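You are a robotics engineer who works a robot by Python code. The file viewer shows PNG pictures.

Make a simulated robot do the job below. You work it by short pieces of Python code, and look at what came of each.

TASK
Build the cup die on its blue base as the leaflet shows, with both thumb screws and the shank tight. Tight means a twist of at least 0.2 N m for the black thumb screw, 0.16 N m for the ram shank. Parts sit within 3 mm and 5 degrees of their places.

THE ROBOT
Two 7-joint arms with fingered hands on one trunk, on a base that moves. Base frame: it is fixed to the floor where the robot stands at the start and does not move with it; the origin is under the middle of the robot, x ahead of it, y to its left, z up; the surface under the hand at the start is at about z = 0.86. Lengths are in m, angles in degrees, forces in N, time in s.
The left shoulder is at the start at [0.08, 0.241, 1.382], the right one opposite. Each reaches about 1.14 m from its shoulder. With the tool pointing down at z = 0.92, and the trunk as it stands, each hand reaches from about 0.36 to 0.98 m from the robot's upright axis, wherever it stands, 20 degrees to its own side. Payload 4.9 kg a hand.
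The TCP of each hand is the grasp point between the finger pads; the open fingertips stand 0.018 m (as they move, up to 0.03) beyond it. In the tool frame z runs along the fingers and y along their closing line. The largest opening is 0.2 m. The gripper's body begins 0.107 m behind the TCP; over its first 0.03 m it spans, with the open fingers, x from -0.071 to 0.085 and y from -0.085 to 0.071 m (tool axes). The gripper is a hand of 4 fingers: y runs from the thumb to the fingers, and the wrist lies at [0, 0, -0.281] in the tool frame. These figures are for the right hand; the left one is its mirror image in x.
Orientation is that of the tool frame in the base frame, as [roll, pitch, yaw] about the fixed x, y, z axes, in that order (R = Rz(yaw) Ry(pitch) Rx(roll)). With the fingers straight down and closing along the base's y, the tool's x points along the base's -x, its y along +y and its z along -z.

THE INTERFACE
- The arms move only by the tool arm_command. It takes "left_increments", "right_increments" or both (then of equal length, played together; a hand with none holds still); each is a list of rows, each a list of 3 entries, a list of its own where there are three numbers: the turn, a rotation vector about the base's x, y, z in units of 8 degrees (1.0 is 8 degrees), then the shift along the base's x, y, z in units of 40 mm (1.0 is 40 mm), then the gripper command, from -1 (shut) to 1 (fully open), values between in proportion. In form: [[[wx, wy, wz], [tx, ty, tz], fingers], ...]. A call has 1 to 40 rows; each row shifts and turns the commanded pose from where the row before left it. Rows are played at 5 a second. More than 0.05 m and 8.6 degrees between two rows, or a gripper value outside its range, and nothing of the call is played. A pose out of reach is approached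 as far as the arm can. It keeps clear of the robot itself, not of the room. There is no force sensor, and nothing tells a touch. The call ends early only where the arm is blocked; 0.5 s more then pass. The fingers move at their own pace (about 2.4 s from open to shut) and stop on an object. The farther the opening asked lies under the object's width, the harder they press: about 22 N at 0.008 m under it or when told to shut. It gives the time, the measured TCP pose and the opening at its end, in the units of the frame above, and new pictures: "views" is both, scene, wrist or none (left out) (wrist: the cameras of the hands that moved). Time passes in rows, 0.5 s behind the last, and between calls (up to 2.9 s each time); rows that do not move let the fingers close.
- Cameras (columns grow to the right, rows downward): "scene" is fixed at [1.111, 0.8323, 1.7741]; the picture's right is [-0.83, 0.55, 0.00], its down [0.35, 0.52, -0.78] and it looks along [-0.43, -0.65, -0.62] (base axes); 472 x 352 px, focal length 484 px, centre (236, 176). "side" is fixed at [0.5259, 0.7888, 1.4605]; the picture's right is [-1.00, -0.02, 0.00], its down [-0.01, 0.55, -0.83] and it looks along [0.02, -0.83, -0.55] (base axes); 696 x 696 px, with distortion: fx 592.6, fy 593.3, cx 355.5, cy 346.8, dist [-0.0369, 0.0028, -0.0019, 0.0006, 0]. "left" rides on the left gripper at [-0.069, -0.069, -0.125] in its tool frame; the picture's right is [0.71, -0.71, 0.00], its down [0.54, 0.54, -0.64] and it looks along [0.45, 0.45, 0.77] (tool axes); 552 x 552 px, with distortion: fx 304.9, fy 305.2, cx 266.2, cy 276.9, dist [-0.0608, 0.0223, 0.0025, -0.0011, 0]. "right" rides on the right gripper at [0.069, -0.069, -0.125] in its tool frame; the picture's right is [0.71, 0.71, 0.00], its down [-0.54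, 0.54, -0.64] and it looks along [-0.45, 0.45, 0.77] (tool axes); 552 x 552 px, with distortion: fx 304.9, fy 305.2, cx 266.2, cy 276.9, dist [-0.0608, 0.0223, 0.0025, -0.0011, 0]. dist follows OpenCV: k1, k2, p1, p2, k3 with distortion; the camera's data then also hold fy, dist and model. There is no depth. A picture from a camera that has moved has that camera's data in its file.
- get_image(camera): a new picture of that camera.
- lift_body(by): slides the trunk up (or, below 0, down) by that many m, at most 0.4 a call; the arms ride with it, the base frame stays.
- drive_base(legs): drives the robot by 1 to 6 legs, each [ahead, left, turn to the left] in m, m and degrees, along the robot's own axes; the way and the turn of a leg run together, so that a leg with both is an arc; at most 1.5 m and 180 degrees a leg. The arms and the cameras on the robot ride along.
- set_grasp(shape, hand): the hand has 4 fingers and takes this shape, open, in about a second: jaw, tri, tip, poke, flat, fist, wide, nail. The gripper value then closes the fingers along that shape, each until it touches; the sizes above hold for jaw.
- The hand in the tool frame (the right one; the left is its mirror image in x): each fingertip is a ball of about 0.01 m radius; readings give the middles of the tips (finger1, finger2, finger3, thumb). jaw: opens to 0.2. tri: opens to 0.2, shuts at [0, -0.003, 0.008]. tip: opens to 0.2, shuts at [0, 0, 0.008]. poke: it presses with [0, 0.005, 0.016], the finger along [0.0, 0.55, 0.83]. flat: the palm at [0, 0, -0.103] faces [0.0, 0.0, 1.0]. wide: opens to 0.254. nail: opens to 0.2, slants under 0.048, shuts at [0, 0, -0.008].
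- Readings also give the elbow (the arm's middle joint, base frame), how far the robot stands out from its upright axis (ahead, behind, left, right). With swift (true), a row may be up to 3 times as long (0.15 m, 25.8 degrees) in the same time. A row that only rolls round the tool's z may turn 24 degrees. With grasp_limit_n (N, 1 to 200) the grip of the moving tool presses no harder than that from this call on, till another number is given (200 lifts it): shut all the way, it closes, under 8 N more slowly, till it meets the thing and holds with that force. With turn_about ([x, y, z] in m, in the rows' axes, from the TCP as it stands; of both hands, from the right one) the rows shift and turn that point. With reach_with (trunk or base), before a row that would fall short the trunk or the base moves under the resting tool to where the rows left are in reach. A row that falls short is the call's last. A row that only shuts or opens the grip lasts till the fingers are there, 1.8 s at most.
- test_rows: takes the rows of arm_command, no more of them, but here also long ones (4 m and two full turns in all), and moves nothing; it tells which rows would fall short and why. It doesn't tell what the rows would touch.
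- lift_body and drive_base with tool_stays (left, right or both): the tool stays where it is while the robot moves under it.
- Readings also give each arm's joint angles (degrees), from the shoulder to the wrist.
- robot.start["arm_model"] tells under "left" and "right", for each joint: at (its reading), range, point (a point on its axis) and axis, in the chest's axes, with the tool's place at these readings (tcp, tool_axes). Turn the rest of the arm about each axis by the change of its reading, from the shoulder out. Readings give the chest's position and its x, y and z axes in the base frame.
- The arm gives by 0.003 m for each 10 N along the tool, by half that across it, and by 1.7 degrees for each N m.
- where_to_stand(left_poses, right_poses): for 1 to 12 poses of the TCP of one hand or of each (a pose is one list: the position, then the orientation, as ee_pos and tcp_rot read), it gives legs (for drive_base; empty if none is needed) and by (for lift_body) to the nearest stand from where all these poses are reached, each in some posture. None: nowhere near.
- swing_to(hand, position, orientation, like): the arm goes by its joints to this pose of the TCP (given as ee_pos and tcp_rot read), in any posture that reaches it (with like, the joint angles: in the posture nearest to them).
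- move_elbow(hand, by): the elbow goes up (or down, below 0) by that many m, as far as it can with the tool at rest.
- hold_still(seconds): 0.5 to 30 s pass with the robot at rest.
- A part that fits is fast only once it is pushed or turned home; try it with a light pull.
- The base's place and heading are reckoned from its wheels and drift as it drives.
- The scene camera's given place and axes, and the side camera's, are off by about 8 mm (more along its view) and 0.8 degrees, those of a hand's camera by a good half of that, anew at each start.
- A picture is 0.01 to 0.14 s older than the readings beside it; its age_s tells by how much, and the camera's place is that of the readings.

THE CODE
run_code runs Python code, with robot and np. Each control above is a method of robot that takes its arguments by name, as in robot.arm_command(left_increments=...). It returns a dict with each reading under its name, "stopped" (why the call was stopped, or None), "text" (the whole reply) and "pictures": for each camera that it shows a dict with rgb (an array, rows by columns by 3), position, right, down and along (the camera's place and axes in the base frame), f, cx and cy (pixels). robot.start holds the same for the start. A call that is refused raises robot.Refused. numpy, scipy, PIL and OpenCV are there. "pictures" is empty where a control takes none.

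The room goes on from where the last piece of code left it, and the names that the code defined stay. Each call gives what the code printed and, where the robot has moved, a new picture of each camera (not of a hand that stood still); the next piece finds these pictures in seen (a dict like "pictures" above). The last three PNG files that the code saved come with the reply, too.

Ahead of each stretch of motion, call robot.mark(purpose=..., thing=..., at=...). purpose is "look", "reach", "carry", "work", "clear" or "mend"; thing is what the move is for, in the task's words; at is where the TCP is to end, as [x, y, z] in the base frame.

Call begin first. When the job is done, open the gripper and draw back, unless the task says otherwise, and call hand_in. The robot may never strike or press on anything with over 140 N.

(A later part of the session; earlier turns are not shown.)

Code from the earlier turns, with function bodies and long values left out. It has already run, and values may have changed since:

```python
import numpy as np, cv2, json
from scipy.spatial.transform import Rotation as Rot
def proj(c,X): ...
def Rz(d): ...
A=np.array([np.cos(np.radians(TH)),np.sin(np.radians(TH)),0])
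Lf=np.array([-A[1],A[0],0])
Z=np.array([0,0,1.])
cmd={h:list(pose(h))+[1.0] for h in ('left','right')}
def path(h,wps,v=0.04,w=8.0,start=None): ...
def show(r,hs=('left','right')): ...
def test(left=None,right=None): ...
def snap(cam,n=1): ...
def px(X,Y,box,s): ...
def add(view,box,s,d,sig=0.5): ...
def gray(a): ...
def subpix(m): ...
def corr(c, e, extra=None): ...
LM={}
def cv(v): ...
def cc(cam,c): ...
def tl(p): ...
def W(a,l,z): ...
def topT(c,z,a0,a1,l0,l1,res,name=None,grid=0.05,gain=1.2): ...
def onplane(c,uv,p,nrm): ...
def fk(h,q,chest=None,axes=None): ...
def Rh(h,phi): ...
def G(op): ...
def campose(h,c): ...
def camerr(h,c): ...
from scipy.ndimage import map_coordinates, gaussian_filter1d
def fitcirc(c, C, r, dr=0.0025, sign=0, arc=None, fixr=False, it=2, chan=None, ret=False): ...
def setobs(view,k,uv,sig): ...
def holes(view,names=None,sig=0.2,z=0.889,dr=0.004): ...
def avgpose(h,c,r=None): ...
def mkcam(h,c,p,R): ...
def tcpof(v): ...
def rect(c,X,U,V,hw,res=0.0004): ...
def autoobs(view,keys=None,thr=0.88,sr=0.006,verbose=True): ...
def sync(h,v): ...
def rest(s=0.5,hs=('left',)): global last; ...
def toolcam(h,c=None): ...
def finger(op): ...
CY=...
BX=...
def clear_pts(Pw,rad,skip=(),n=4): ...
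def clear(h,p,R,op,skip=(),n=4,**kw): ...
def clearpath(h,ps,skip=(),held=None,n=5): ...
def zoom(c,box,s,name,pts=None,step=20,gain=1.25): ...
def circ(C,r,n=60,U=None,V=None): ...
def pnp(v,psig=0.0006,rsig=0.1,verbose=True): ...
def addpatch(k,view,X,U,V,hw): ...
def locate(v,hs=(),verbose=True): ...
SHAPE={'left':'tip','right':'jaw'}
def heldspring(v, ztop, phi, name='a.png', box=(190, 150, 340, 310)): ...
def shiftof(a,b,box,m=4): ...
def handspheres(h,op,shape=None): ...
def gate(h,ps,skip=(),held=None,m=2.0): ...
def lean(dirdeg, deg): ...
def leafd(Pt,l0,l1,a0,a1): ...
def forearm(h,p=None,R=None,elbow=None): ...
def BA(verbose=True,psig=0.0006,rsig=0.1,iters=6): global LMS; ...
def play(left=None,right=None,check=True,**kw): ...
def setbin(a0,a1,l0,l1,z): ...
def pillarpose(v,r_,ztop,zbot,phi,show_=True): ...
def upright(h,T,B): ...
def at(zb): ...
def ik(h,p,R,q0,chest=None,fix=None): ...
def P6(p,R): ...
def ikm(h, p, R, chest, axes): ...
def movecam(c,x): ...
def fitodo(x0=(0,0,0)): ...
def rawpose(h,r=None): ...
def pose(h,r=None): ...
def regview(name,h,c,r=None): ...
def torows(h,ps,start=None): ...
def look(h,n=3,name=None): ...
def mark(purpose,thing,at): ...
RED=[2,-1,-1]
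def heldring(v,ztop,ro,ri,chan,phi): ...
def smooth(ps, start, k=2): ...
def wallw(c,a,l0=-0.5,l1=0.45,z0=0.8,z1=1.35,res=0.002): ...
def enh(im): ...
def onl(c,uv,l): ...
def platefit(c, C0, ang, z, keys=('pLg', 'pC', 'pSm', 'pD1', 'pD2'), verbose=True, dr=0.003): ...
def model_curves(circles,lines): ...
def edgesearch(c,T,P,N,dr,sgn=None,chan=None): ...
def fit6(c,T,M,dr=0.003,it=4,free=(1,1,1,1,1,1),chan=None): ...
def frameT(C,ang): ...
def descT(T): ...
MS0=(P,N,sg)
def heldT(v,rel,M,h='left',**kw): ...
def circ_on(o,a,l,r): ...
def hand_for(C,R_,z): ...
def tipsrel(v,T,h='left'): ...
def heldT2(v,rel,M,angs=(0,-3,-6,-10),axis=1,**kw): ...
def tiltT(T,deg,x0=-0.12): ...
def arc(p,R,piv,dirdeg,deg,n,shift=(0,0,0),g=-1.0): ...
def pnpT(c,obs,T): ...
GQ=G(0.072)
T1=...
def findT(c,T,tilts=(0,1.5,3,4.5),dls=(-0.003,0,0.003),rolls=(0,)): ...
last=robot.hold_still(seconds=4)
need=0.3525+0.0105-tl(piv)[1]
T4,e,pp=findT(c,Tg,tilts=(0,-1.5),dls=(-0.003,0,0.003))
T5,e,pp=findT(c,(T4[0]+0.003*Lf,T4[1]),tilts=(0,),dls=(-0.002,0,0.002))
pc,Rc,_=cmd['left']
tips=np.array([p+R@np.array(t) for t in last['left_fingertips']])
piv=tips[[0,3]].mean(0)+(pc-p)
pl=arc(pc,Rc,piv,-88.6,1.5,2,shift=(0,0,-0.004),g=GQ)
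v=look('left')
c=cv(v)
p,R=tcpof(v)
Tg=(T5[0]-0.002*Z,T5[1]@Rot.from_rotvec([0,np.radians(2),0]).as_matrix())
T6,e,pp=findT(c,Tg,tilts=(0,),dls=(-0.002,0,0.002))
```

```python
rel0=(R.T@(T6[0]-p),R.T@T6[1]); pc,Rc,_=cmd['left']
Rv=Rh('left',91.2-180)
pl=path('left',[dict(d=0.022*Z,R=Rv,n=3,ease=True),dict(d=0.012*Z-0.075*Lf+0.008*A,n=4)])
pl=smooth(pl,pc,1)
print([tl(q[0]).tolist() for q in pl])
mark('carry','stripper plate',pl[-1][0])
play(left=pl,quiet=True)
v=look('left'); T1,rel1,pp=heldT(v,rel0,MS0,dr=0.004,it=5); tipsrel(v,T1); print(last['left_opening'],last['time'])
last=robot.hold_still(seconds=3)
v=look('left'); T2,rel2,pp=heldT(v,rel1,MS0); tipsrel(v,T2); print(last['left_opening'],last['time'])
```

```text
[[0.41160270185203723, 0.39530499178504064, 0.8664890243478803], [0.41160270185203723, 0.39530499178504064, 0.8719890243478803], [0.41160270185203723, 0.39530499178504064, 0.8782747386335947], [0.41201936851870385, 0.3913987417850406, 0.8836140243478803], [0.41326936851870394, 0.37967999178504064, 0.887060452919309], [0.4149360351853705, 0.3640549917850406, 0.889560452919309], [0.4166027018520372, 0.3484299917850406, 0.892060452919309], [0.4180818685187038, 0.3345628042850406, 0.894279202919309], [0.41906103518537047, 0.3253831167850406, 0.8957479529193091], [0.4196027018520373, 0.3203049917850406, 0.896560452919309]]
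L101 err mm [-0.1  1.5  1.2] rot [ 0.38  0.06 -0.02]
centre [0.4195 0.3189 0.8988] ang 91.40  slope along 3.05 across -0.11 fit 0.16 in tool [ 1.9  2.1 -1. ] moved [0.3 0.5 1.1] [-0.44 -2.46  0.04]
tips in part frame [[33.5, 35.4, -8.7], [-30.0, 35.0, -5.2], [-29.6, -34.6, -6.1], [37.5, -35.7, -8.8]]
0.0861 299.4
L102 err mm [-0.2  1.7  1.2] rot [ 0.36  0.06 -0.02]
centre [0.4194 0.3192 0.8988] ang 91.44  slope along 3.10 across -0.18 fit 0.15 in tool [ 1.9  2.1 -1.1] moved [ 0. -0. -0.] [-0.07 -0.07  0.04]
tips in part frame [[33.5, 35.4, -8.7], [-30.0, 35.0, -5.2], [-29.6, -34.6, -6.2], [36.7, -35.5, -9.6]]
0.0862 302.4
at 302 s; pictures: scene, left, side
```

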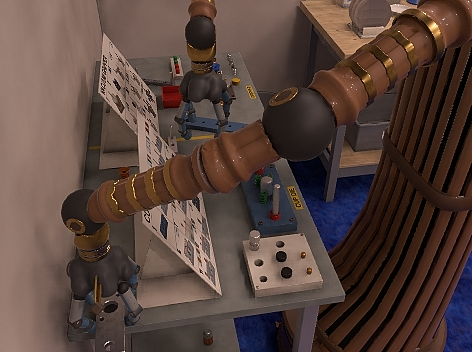

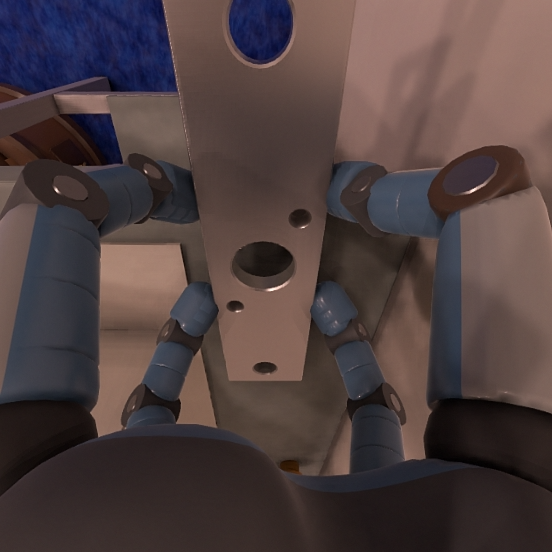

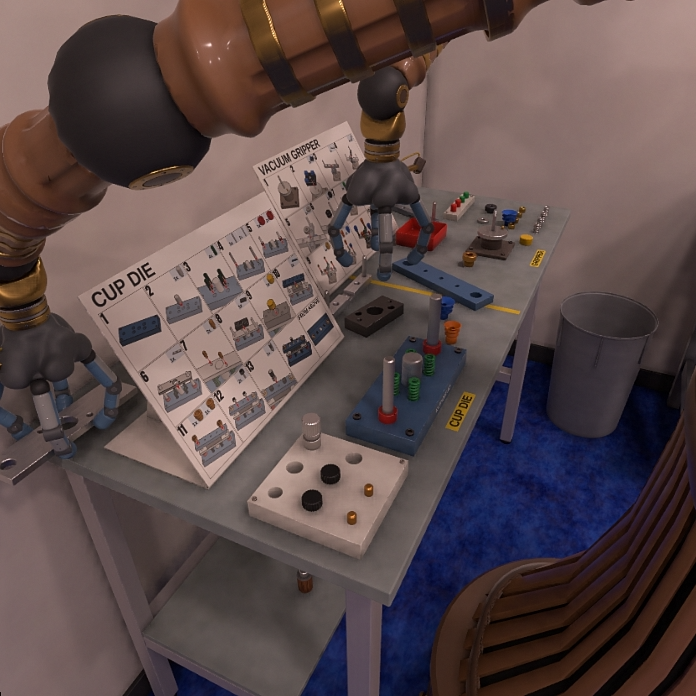

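```python
from scipy.interpolate import PchipInterpolator, CubicSpline
sync('left',v); p,R=tcpof(v); rel=rel2
def hand_of(T,rel): Rh_=T[1]@rel[1].T; return T[0]-Rh_@rel[0],Rh_
Tend=frameT(W(-0.0004,-0.0008,1.034),-90); pe,Re=hand_of(Tend,rel)
def ramp(n,n0,n1,k=3):
    # 0..1 over rows n0..n1 with soft ends
    w=np.zeros(n); m=n1-n0; ww=np.ones(m); ww[:k]=np.arange(1,k+1)/(k+1); ww[-k:]=ww[:k][::-1]; w[n0:n1]=ww; return np.cumsum(w)/w.sum()
N=40; t=np.arange(1,N+1); p0t=tl(p); pet=tl(pe)
za=PchipInterpolator([-3,0,6,12,15,21,30,37,40,43],[p0t[2],p0t[2],1.02,1.15,1.175,1.175,1.11,1.045,pet[2],pet[2]])(t)
aa=PchipInterpolator([-3,0,11,14,18,24,31,38,40,43],[p0t[0],p0t[0],0.421,0.40,0.31,0.17,0.055,0.003,pet[0],pet[0]])(t)
la=PchipInterpolator([-3,0,12,24,32,38,40,43],[p0t[1],p0t[1],0.27,0.13,0.04,0.001,pet[1],pet[1]])(t)
ang0=np.degrees(np.arctan2(T2[1][:,0]@Lf,T2[1][:,0]@A)); s=ramp(N,15,40,3); s2=ramp(N,0,12,2)
pl=[]
Rlev=frameT([0,0,0],ang0)[1]@rel[1].T; rv=Rot.from_matrix(Rlev@R.T).as_rotvec()
for i in range(N): pl.append((W(aa[i],la[i],za[i]),Rz((270-ang0)*s[i])@Rot.from_rotvec(rv*s2[i]).as_matrix()@R,GQ))
P_=np.array([p]+[q[0] for q in pl]+[pl[-1][0]]); print('max step',np.linalg.norm(np.diff(P_,axis=0),axis=1).max(),'max acc',np.linalg.norm(np.diff(P_,2,axis=0),axis=1).max()/0.04,'max turn',np.diff(s).max()*(270-ang0))
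def boxspheres(rel,hx,hy,th,step=0.012):
    S=[[*(rel[0]+rel[1]@np.array([x,y,-th/2])),th*0.7] for x in np.linspace(-hx+th/2,hx-th/2,int(2*hx/step)) for y in (-hy+th/2,0,hy-th/2)]; return np.array(S)
BX.pop('strip',None)
CY['rhand']=(*tl(cmd['right'][0])[:2],0.10,0.98,1.35)
gate('left',[(a_,b_,G(0.078)) for a_,b_,_ in pl],held=boxspheres(rel,0.12,0.029,0.01),m=5)
print(robot.test_rows(left_increments=torows('left',pl))['text'])
```

```text
max step 0.02892676252014766 max acc 0.2533550239433638 max turn 8.116337631148511
clear [(21.3, 'stand1'), (21.6, 'table'), (23.0, 'leaf1'), (24.0, 'pL'), (24.0, 'pR')]
every row is in reach
left fingertips at the last pose, as now bent (base frame): [[0.464, -0.017, 1.025], [0.491, 0.04, 1.029], [0.427, 0.07, 1.028], [0.399, 0.009, 1.025]]
at 302 s; pictures: scene, side
```

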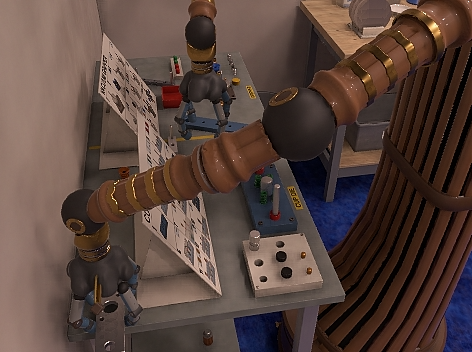

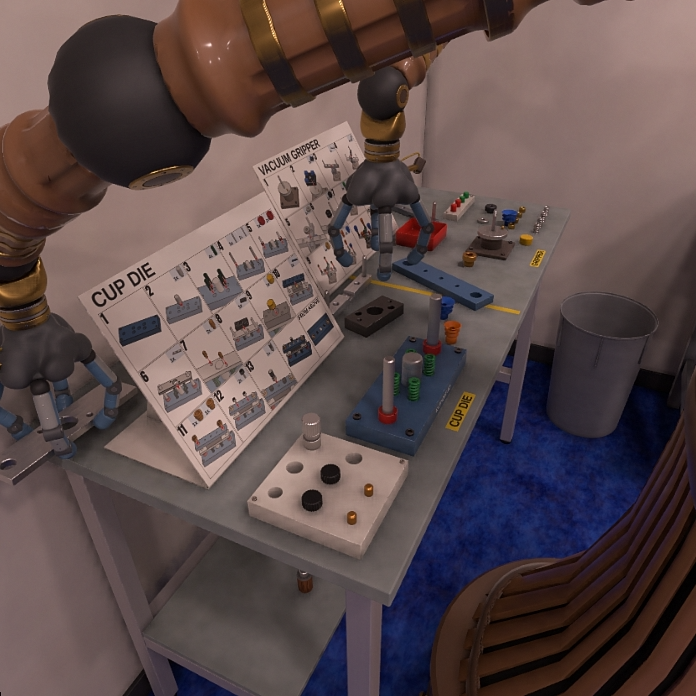

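```python
mark('carry','stripper plate',pl[-1][0])
play(left=pl,quiet=True)
v=look('left'); T1,rel1,pp=heldT(v,rel,MS0,dr=0.003,it=5); tipsrel(v,T1); print(last['left_opening'],last['left_joint angles'])
c=cv(v); tops=[W(-0.0003,0.099,0.998),W(-0.0003,-0.1007,0.998)]
zoom(c,(120,0,420,420),2.5,'a.png',gain=1.5,pts=list(pp)+[proj(c,t_) for t_ in tops])
cs=cc('side',snap('side',4)); u=proj(cs,W(0,0,1.0)); zoom(cs,(int(u[0]-90),int(u[1]-80),int(u[0]+90),int(u[1]+110)),5,'b.png')
```

```text
L103 err mm [-1.2  0.2 -0. ] rot [ 0.51  0.21 -0.1 ]
centre [-0.0018 -0.0008  1.0332] ang -90.31  slope along -0.13 across 0.72 fit 0.27 in tool [ 1.9  1.7 -0.3] moved [-0.  -0.3  0.8] [ 1.13 -0.24 -0.21]
tips in part frame [[33.1, 35.5, -8.7], [-30.3, 35.0, -5.0], [-29.7, -34.6, -4.6], [37.6, -35.3, -7.7]]
0.0859 [20.0, 75.4, -114.3, 125.5, 64.4, -82.8, 152.7]
at 312 s; pictures: scene, left, side, a.png, b.png
```

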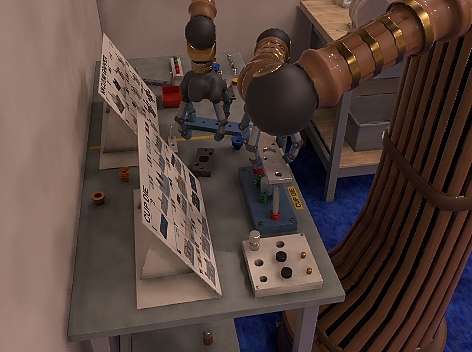

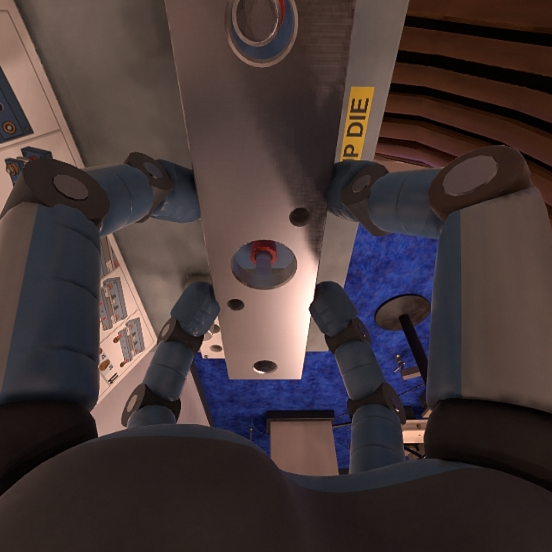

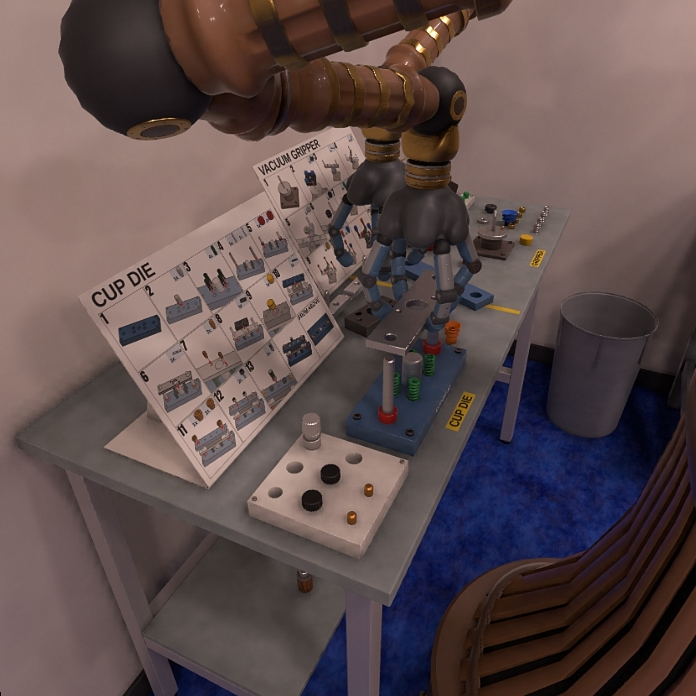

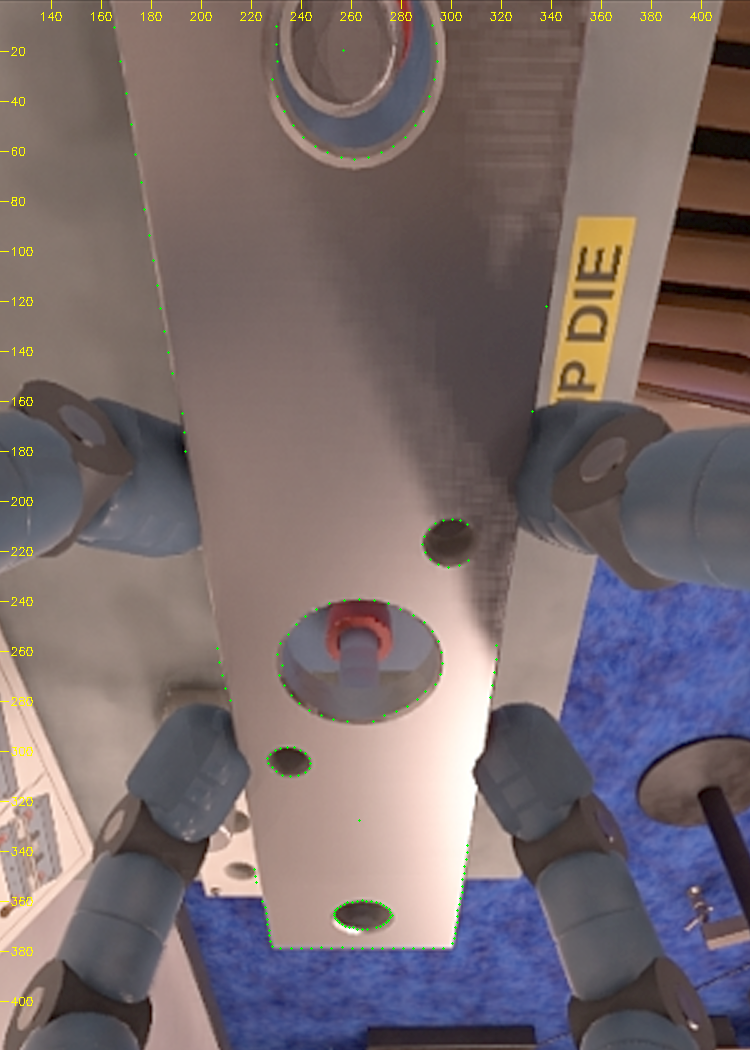

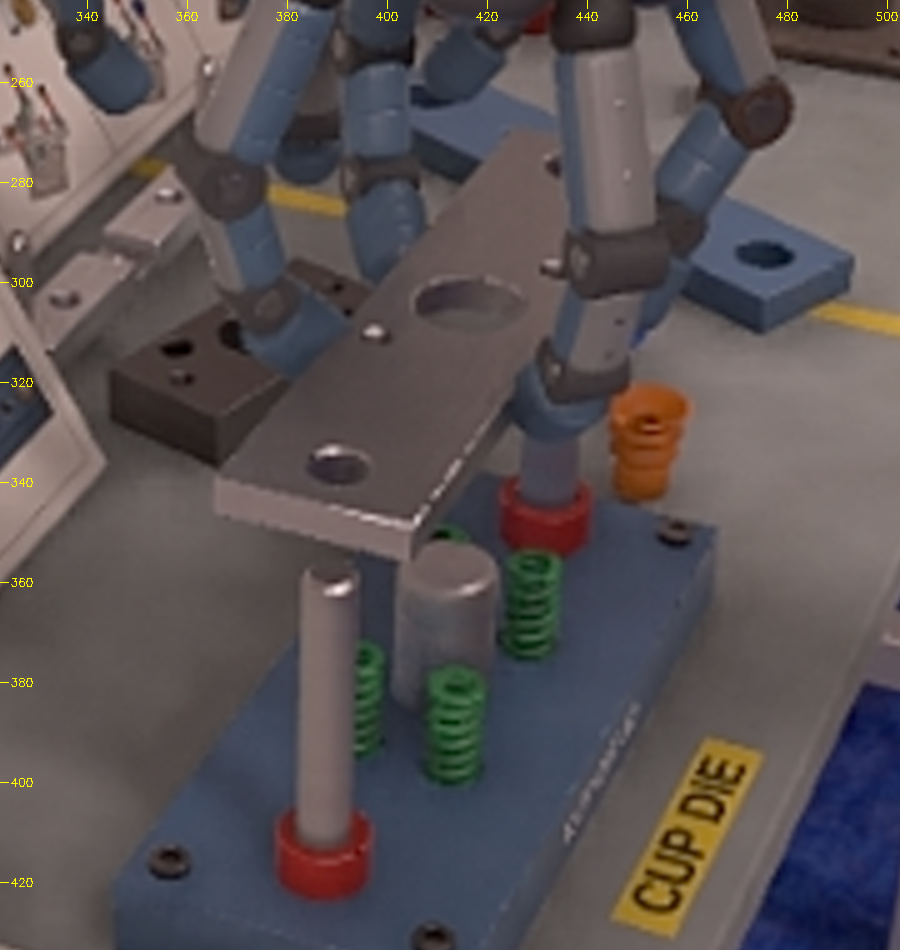

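```python
Pk,r_,e,pp=fitcirc(c,W(-0.0003,-0.1007,0.996),0.010,0.0012,arc=(10,170),fixr=True,it=3,ret=True); print('thick top',tl(Pk),e)
Pk2,r_,e,pp2=fitcirc(c,W(-0.0003,-0.1007,0.998),0.0085,0.0008,arc=(0,180),it=3,ret=True); print('thick top inner',tl(Pk2),r_,e)
Hb,r_,e,pp3=fitcirc(c,T1[0]+0.1*T1[1][:,0],0.0117,0.0008,arc=(0,180),it=3,ret=True); print('big hole chamfer',tl(Hb),r_,e, 'model',tl(T1[0]+0.1*T1[1][:,0]),tl(T1[0]-0.1*T1[1][:,0]))
Ck,r_,e,pp4=fitcirc(c,W(-0.0008,0.099,0.9065),0.014,0.002,arc=(-30,40,140,210),chan=RED,sign=-1,it=3,ret=True); print('collar',tl(Ck),r_,e)
zoom(c,(215,0,305,80),10,'a.png',gain=1.5,pts=list(pp)+list(pp2)+list(pp3),step=10)
Hs,r_,e,pp5=fitcirc(cs,T1[0]-0.1*T1[1][:,0],0.0088,0.003,it=3,ret=True); print('side: small hole',tl(Hs),r_,e)
Hc,r_,e,pp6=fitcirc(cs,T1[0],0.0168,0.003,it=3,ret=True); print('side: centre hole',tl(Hc),r_,e)
g=cs['rgb'].astype(float).mean(2)
for z in (0.99,0.97,0.95,0.93):
    xs=np.linspace(-0.014,0.014,113); uv=proj(cs,np.array([W(-0.0005+x,0.099,z) for x in xs])); pr=map_coordinates(g,[uv[:,1],uv[:,0]],order=3); d=np.abs(gaussian_filter1d(pr,2,order=1))
    e1=xs[xs<-0.005][d[xs<-0.005].argmax()]; e2=xs[xs>0.005][d[xs>0.005].argmax()]; print(z,round(-0.0005+(e1+e2)/2,4),round(e2-e1,4))
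zoom(cs,(360,300,440,375),10,'b.png',pts=list(pp5)+list(pp6),step=10)
```

```text
thick top [-0.0001 -0.1017  0.996 ] 2.3641984491424607e-05
thick top inner [-0.0001 -0.0996  0.998 ] 0.007895252007953218 7.319199599011217e-05
big hole chamfer [-0.0022 -0.1008  1.033 ] 0.011530846656991585 1.9136204505533494e-05 model [-0.0023 -0.1008  1.033 ] [-0.0012  0.0992  1.0335]
collar [0.0002 0.0974 0.9065] 0.014065120348190732 8.022919784807093e-05
side: small hole [-0.0016  0.0984  1.0335] 0.007937767923486062 0.00015938712798297118
side: centre hole [-0.0017 -0.0015  1.0332] 0.016086612916662524 0.00019102185940103947
0.99 -0.0004 0.0178
0.97 -0.0018 0.0195
0.95 -0.0006 0.0173
0.93 -0.0006 0.0168
at 312 s; pictures: a.png, b.png
```

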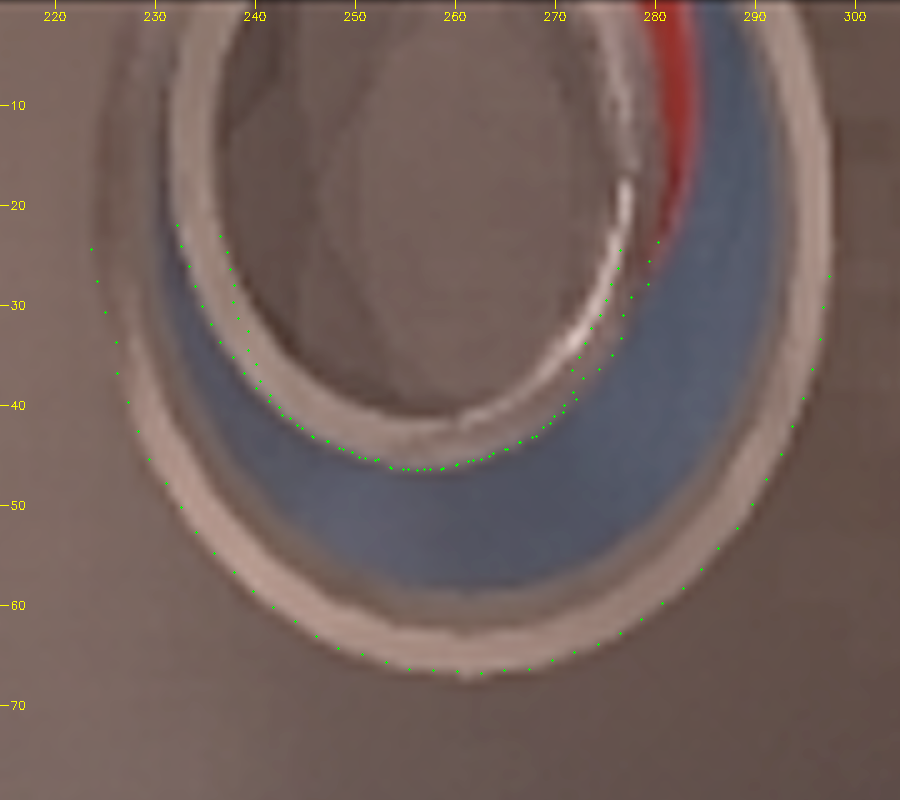

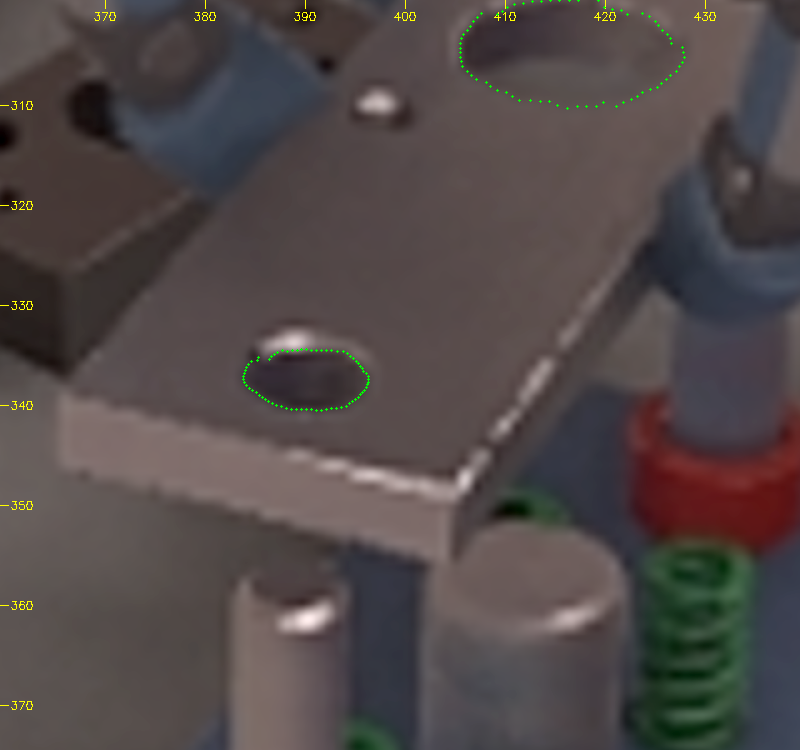

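```python
sync('left',v)
Tt=frameT(W(-0.0001,-0.0011,1.011),-90.02); pe,Re=hand_of(Tt,rel1)
pl=path('left',[dict(p=pe,R=Re,v=0.01)])
mark('carry','stripper plate',pe)
play(left=pl,quiet=True)
v=look('left'); T2,rel2,pp=heldT(v,rel1,MS0,dr=0.002,it=4); c=cv(v); cs=cc('side',snap('side',4))
Pk,r_,e,pp=fitcirc(c,W(-0.0001,-0.1012,0.998),0.0083,0.0009,arc=(0,180),it=3,ret=True); print('thick top',tl(Pk),r_,e)
Hb,r_,e,pp3=fitcirc(c,T2[0]+0.1*T2[1][:,0],0.0116,0.0008,arc=(0,180),it=3,ret=True); print('big hole chamfer',tl(Hb),r_,e, 'model',tl(T2[0]+0.1*T2[1][:,0]),tl(T2[0]-0.1*T2[1][:,0]))
Hs,r_,e,pp5=fitcirc(cs,T2[0]-0.1*T2[1][:,0],0.0088,0.003,it=3,ret=True); print('side: small hole',tl(Hs),r_,e)
zoom(c,(215,0,305,80),10,'a.png',gain=1.5,pts=list(pp)+list(pp3),step=10)
zoom(cs,(355,320,435,395),10,'b.png',pts=list(pp5),step=10)
```

```text
L104 err mm [-0.9 -1.3  0.6] rot [ 0.16 -0.15  0.25]
centre [-0.001  -0.0024  1.0115] ang -89.79  slope along -0.24 across 0.18 fit 0.23 in tool [ 1.9  1.8 -0.2] moved [-0.   0.   0.1] [ 0.11  0.04 -0.02]
thick top [-0.0006 -0.0998  0.998 ] 0.007406583026309156 0.00011261724651297645
big hole chamfer [-0.0006 -0.1024  1.0111] 0.011527169069040926 2.4143737683179206e-05 model [-0.0006 -0.1024  1.0111] [-0.0013  0.0975  1.0119]
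side: small hole [-0.0017  0.0982  1.0119] 0.007850005026368727 0.00015873193913723609
at 313 s; pictures: scene, left, side, a.png, b.png
```

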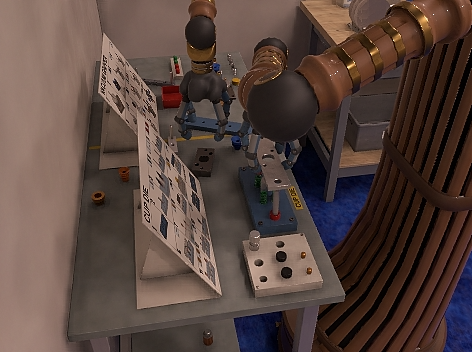

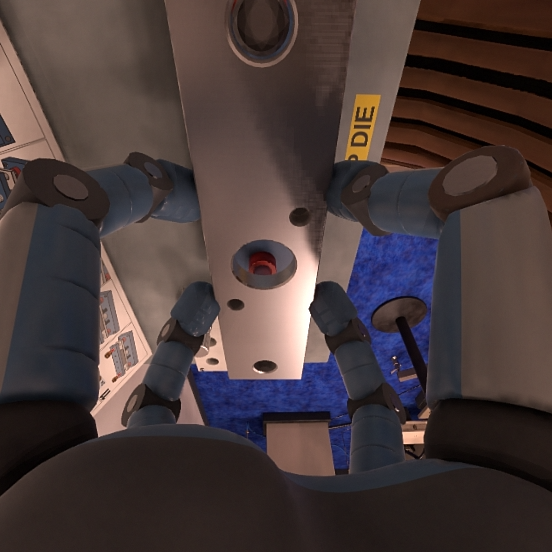

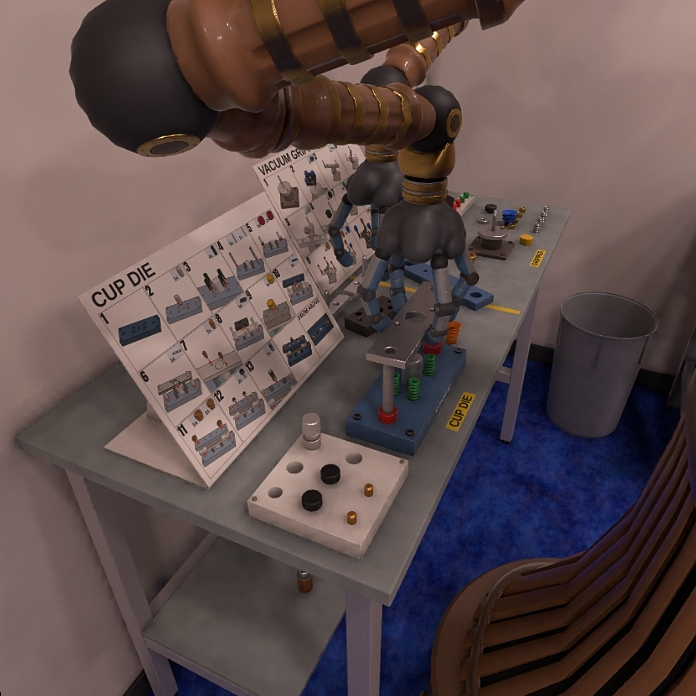

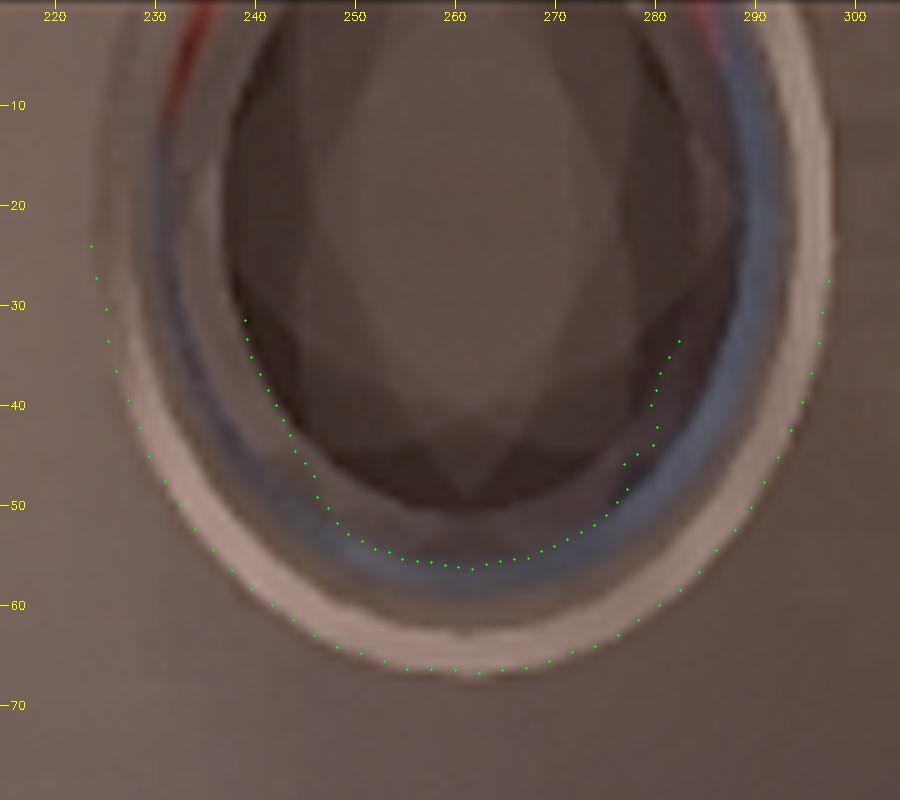

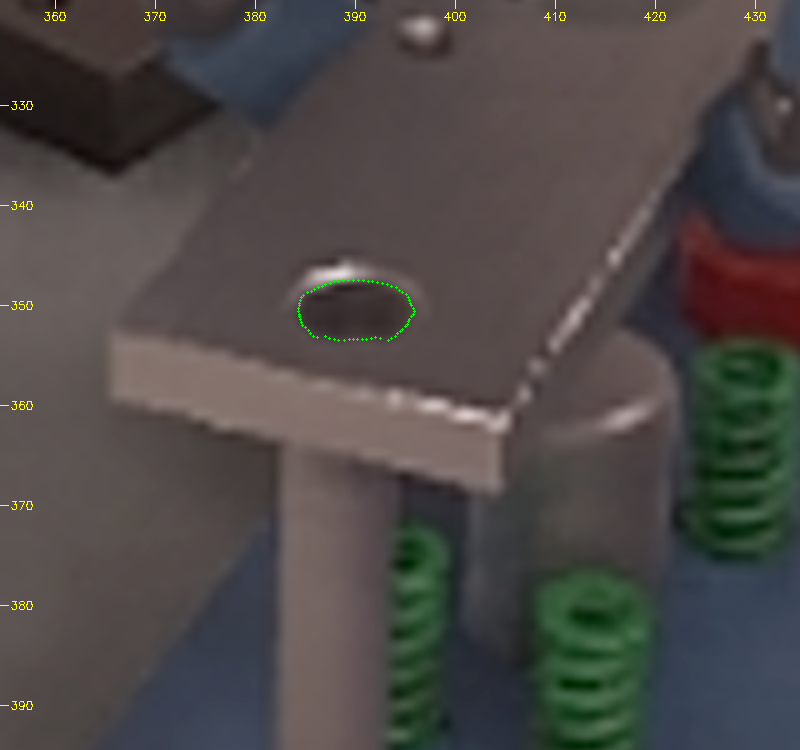

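```python
pc,Rc,_=cmd['left']
pl=path('left',[dict(d=0.0008*A+0.0005*Lf-0.002*Z,R=Rz(-0.2)@Rc,n=1,ease=False),dict(d=-0.016*Z,v=0.004,ease=False)])
mark('carry','stripper plate',pl[-1][0])
play(left=pl,quiet=True)
v=look('left'); T3,rel3,pp=heldT(v,rel2,MS0,dr=0.003,it=4); tipsrel(v,T3); cs=cc('side',snap('side',4))
zoom(cs,(345,290,465,410),7,'b.png',step=10)
```

```text
L105 err mm [ 0.2 -1.5 -0.2] rot [ 0.12 -0.17  0.42]
centre [ 0.001  -0.001   0.9922] ang -89.86  slope along -0.09 across 0.43 fit 0.34 in tool [2.6 2.5 0.4] moved [0.7 0.8 0.6] [ 0.21 -0.13 -0.04]
tips in part frame [[34.2, 35.4, -8.4], [-29.3, 34.9, -4.5], [-28.6, -34.7, -3.7], [38.7, -35.4, -7.0]]
at 315 s; pictures: scene, left, side, b.png
```

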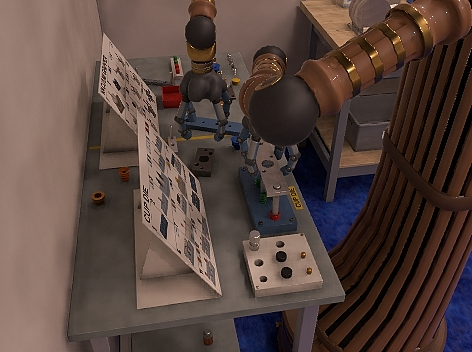

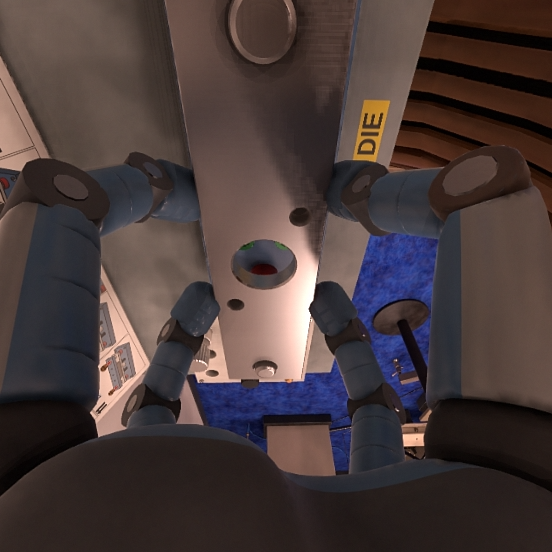

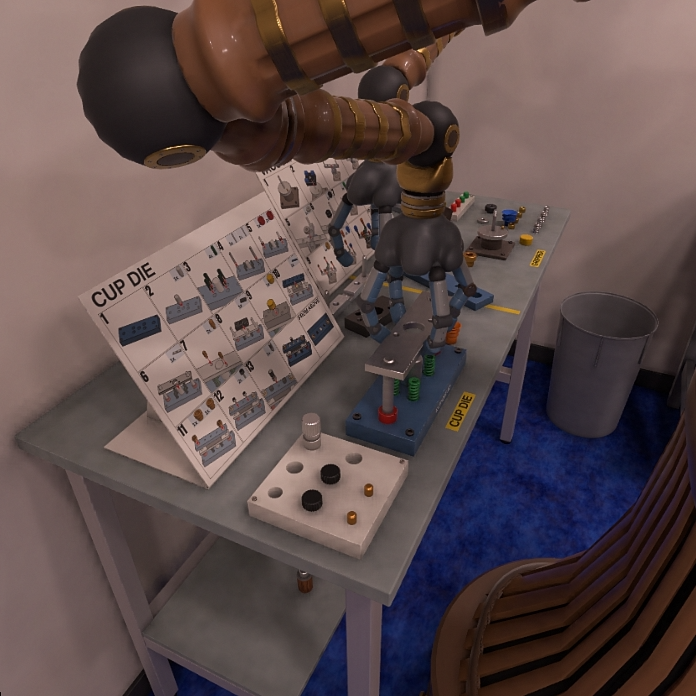

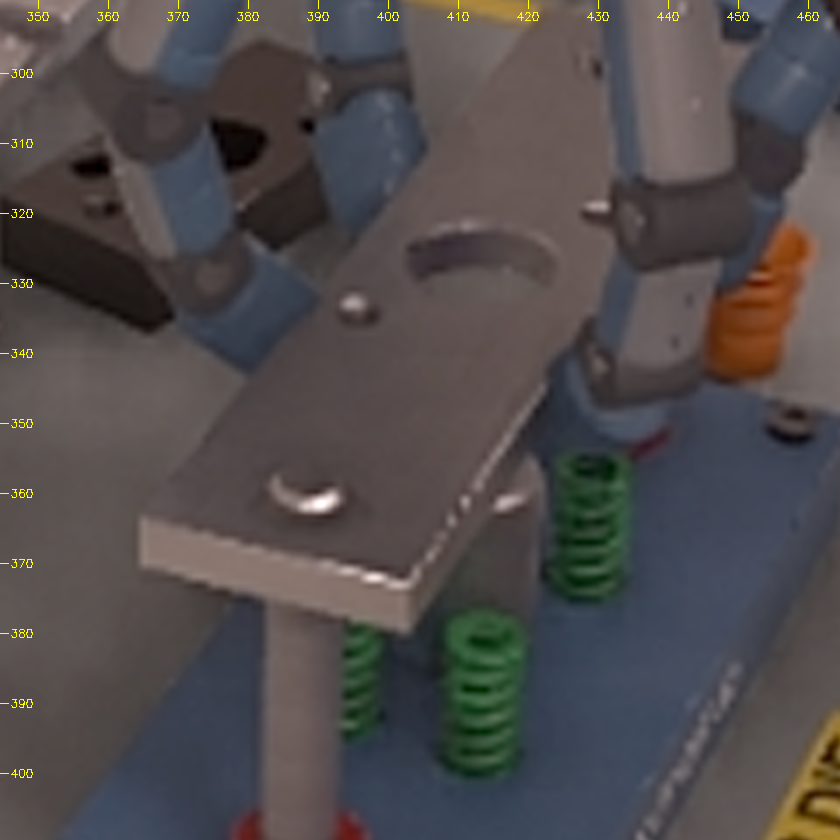

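```python
dz=0.9325-T3[0][2]
pl=path('left',[dict(d=(dz+0.02)*Z-0.0008*A+0.0004*Lf,v=0.012),dict(d=-0.02*Z,v=0.005)])
mark('carry','stripper plate',pl[-1][0])
play(left=pl,quiet=True)
v=look('left'); T4,rel4,pp=heldT(v,rel3,MS0,dr=0.003,it=4); tipsrel(v,T4); cs=cc('side',snap('side',4))
zoom(cs,(345,320,465,440),7,'b.png',step=10)
```

```text
L106 err mm [ 0.4 -0.9  1. ] rot [-0.02 -0.16  0.45]
centre [ 0.0002 -0.0005  0.9339] ang -89.85  slope along 0.03 across 1.19 fit 0.29 in tool [2.4 2.1 0.1] moved [-0.2 -0.4 -0.3] [ 0.71  0.01 -0.02]
tips in part frame [[33.7, 35.5, -9.1], [-29.8, 35.0, -5.2], [-29.1, -34.6, -3.5], [38.2, -35.3, -6.8]]
at 317 s; pictures: scene, left, side, b.png
```

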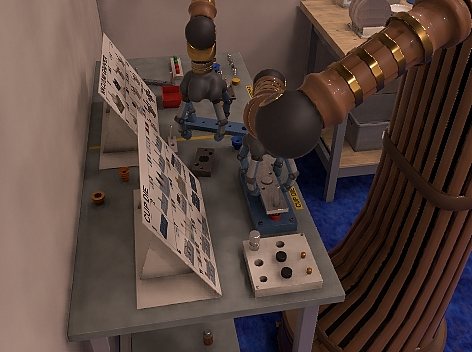

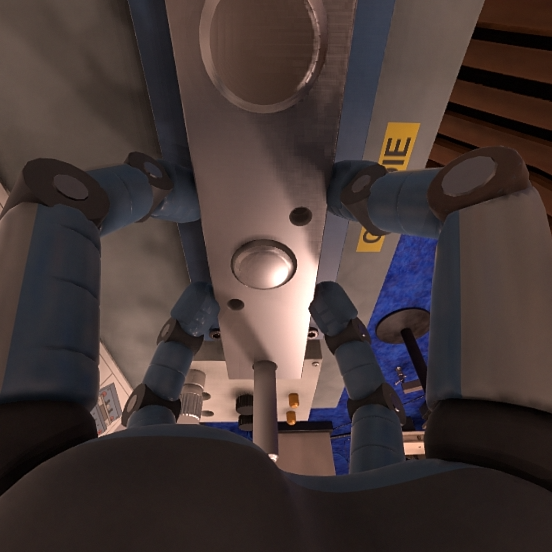

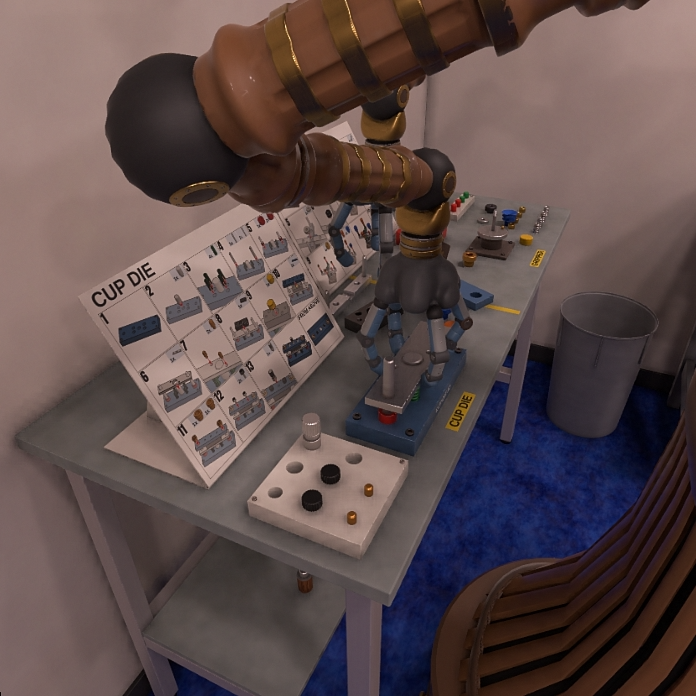

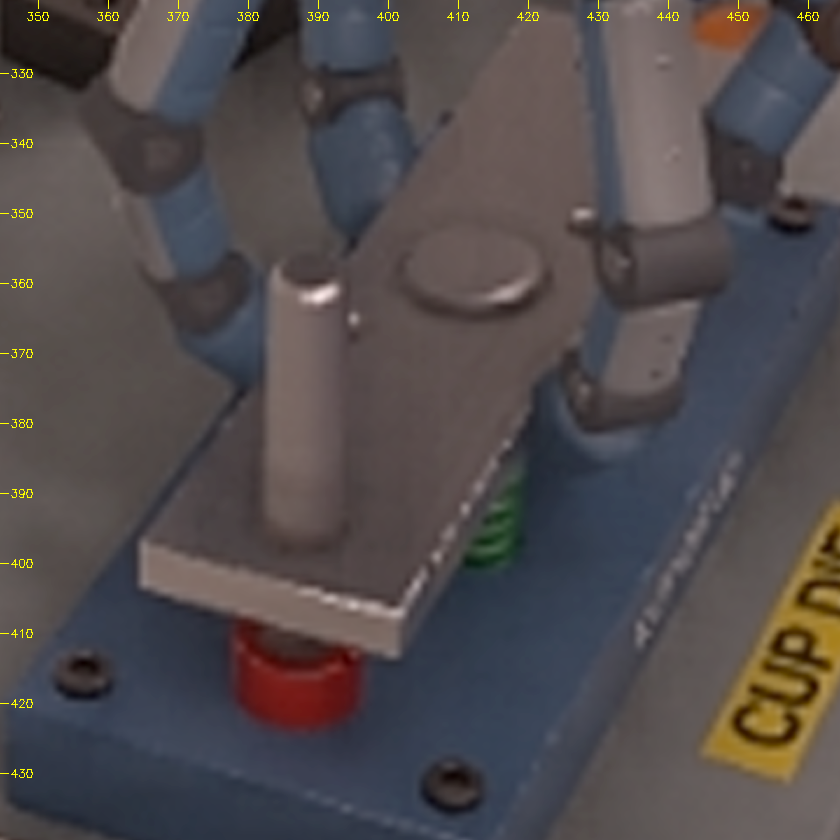

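```python
CY.pop('rhand',None)
pl=path('left',[dict(d=-0.002*Z,n=1,ease=False),dict(g=G(0.106),hold=1),dict(d=0.10*Z,v=0.03)])
BX['strip']=(-0.0005,-0.001,0.029,0.12,0,0.923,0.9335)
gate('left',pl[2:],m=1)
mark('clear','stripper plate',pl[-1][0])
play(left=pl,quiet=True,grasp_limit_n=200)
v=look('left'); c=cv(v)
T5,e,pp=fit6(c,T4,MS0,dr=0.003,it=4); print(descT(T5),e)
for k in ('qL','qC','qS','qD'): LM.pop(k,None)
for k,(x,y) in dict(hD1=(-0.03,0.017),hD2=(0.03,-0.017)).items():
    C,r_,e=fitcirc(c,T5[0]+T5[1]@np.array([x,y,0]),0.0053,0.002,sign=1,it=3); print(k,tl(C),r_,e); LM[k]=C
cs=cc('side',snap('side',4)); zoom(cs,(335,280,475,440),6,'b.png',step=10)
zoom(c,(180,0,360,330),3,'a.png',gain=1.5)
```

```text
clear [(4.8, 'strip'), (12.0, 'sp_fr'), (12.3, 'sp_br'), (12.8, 'sp_fl'), (13.3, 'sp_bl')]
L107 err mm [-0.1 -0.8  0.7] rot [-0.01 -0.09  0.44]
centre [-0.0008 -0.0002  0.9345] ang -89.82  slope along 0.28 across 1.95 0.2003730419844769
hD1 [0.0162 0.0297 0.9349] 0.00517103062594667 7.469215950086294e-05
hD2 [-0.0178 -0.0303  0.934 ] 0.005180536096946694 6.465947585985119e-05
at 320 s; pictures: scene, left, side, b.png, a.png
```

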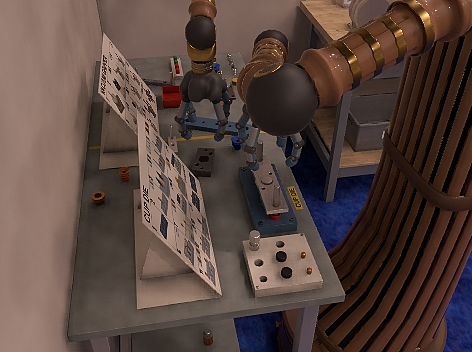

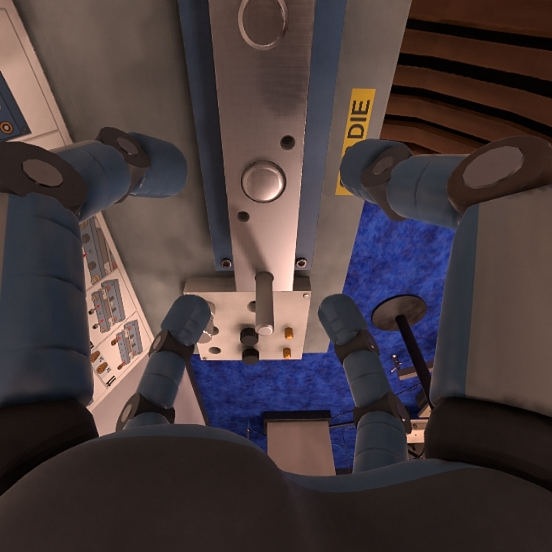

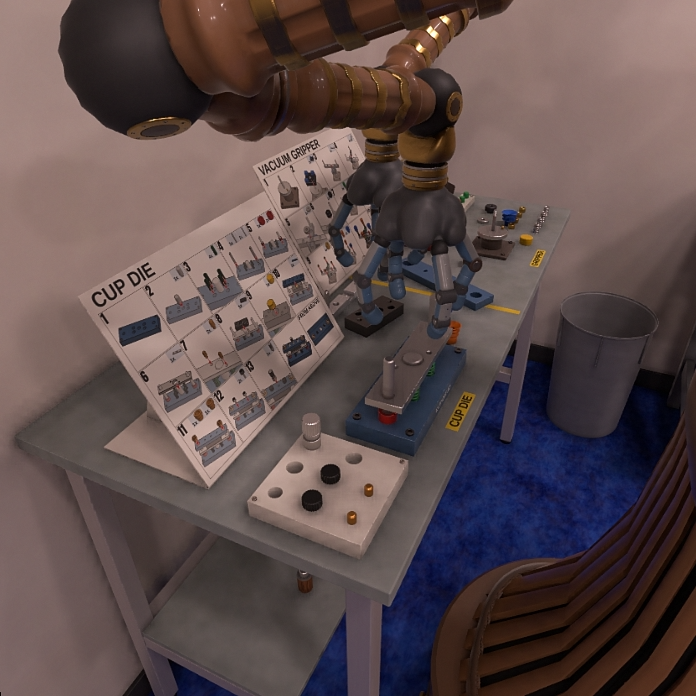

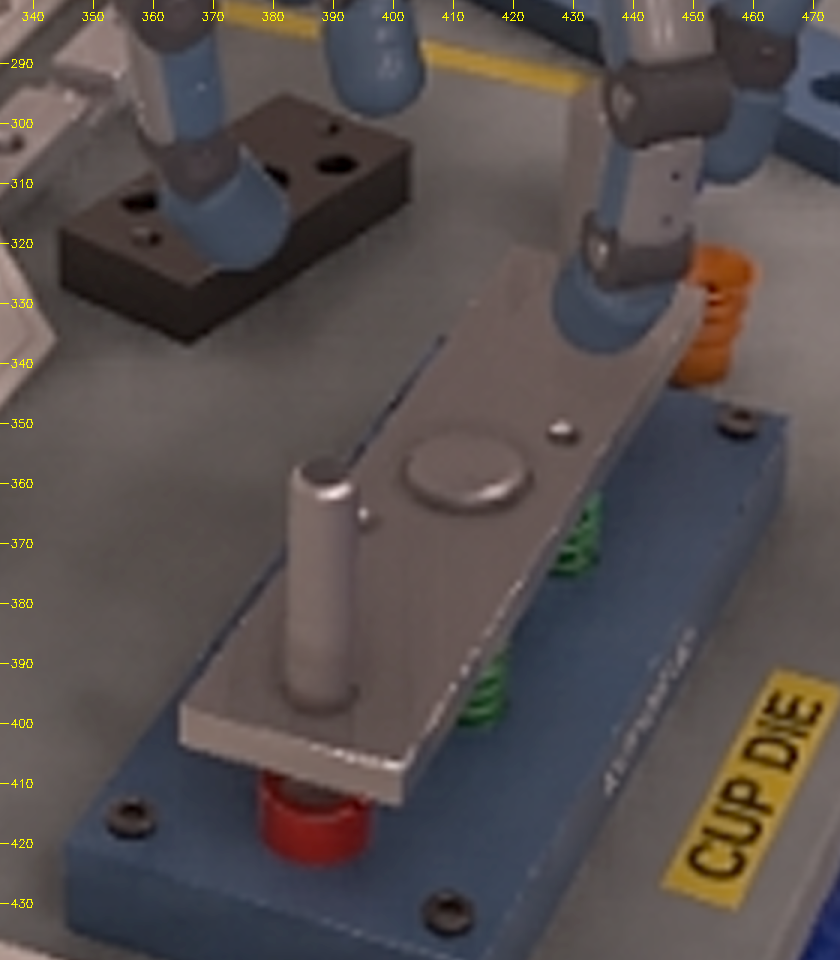

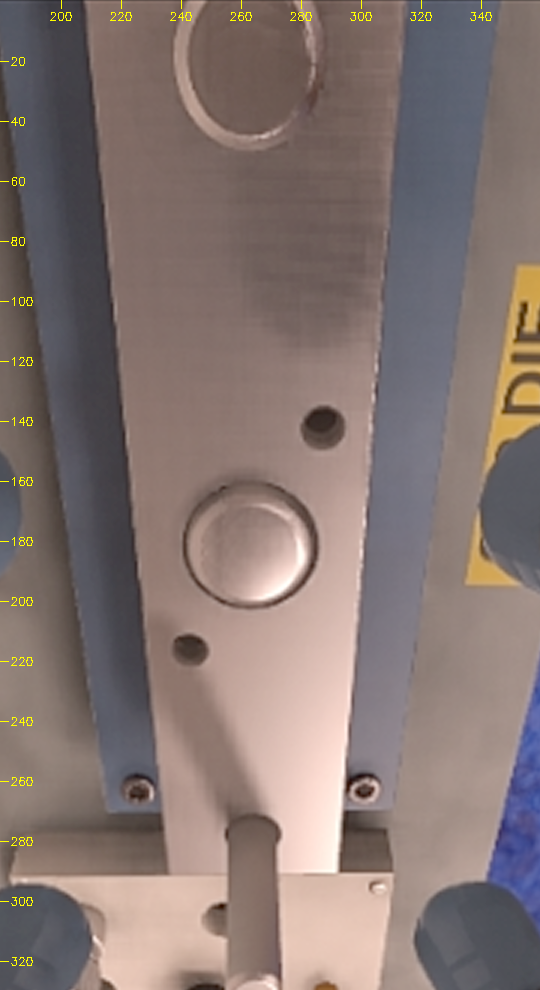

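```python
sync('left',v); Rd=Rh('left',15.5)
pl=path('left',[dict(p=W(-0.015,0.17,1.033),R=Rh('left',35),g=G(0.15),v=0.035),dict(p=W(-0.034,0.243,0.985),R=Rd,g=G(0.2),v=0.035)])
pl=smooth(pl,cmd['left'][0],1)
gate('left',pl,m=4); print(clear('left',pl[-1][0],Rd,0.2,shape='tip'))
mark('reach','brass dowel',pl[-1][0])
play(left=pl,quiet=True)
last=robot.set_grasp(shape='tip',hand='left'); cmd['left'][2]=1.0; SHAPE['left']='tip'
v=look('left'); locate(v); c=cv(v); print(last['left_joint angles'])
BRASS=[1.0,0.3,-1.3]
pts=[]
for k in ('d1','d2'):
    u=proj(c,LM[k]); print(k,u)
zoom(c,(220,110,420,260),5,'a.png',gain=1.3,pts=[proj(c,LM[k]) for k in ('d1','d2','k1','k2')])
```

```text
clear [(23.8, 'pL'), (31.1, 'shank'), (54.8, 'pR'), (61.5, 'strip'), (68.3, 'k1')]
[(31.1, 'shank'), (76.5, 'tray'), (78.2, 'strip'), (81.2, 'pL')]
L108 err mm [0.1 1.5 0. ] rot [-0.18  0.53 -0.02]
[50.1, 89.8, -139.3, 136.4, 50.0, -58.3, 65.5]
d1 [327.9634 208.2735]
d2 [264.7982 191.4186]
at 324 s; pictures: scene, left, side, a.png
```

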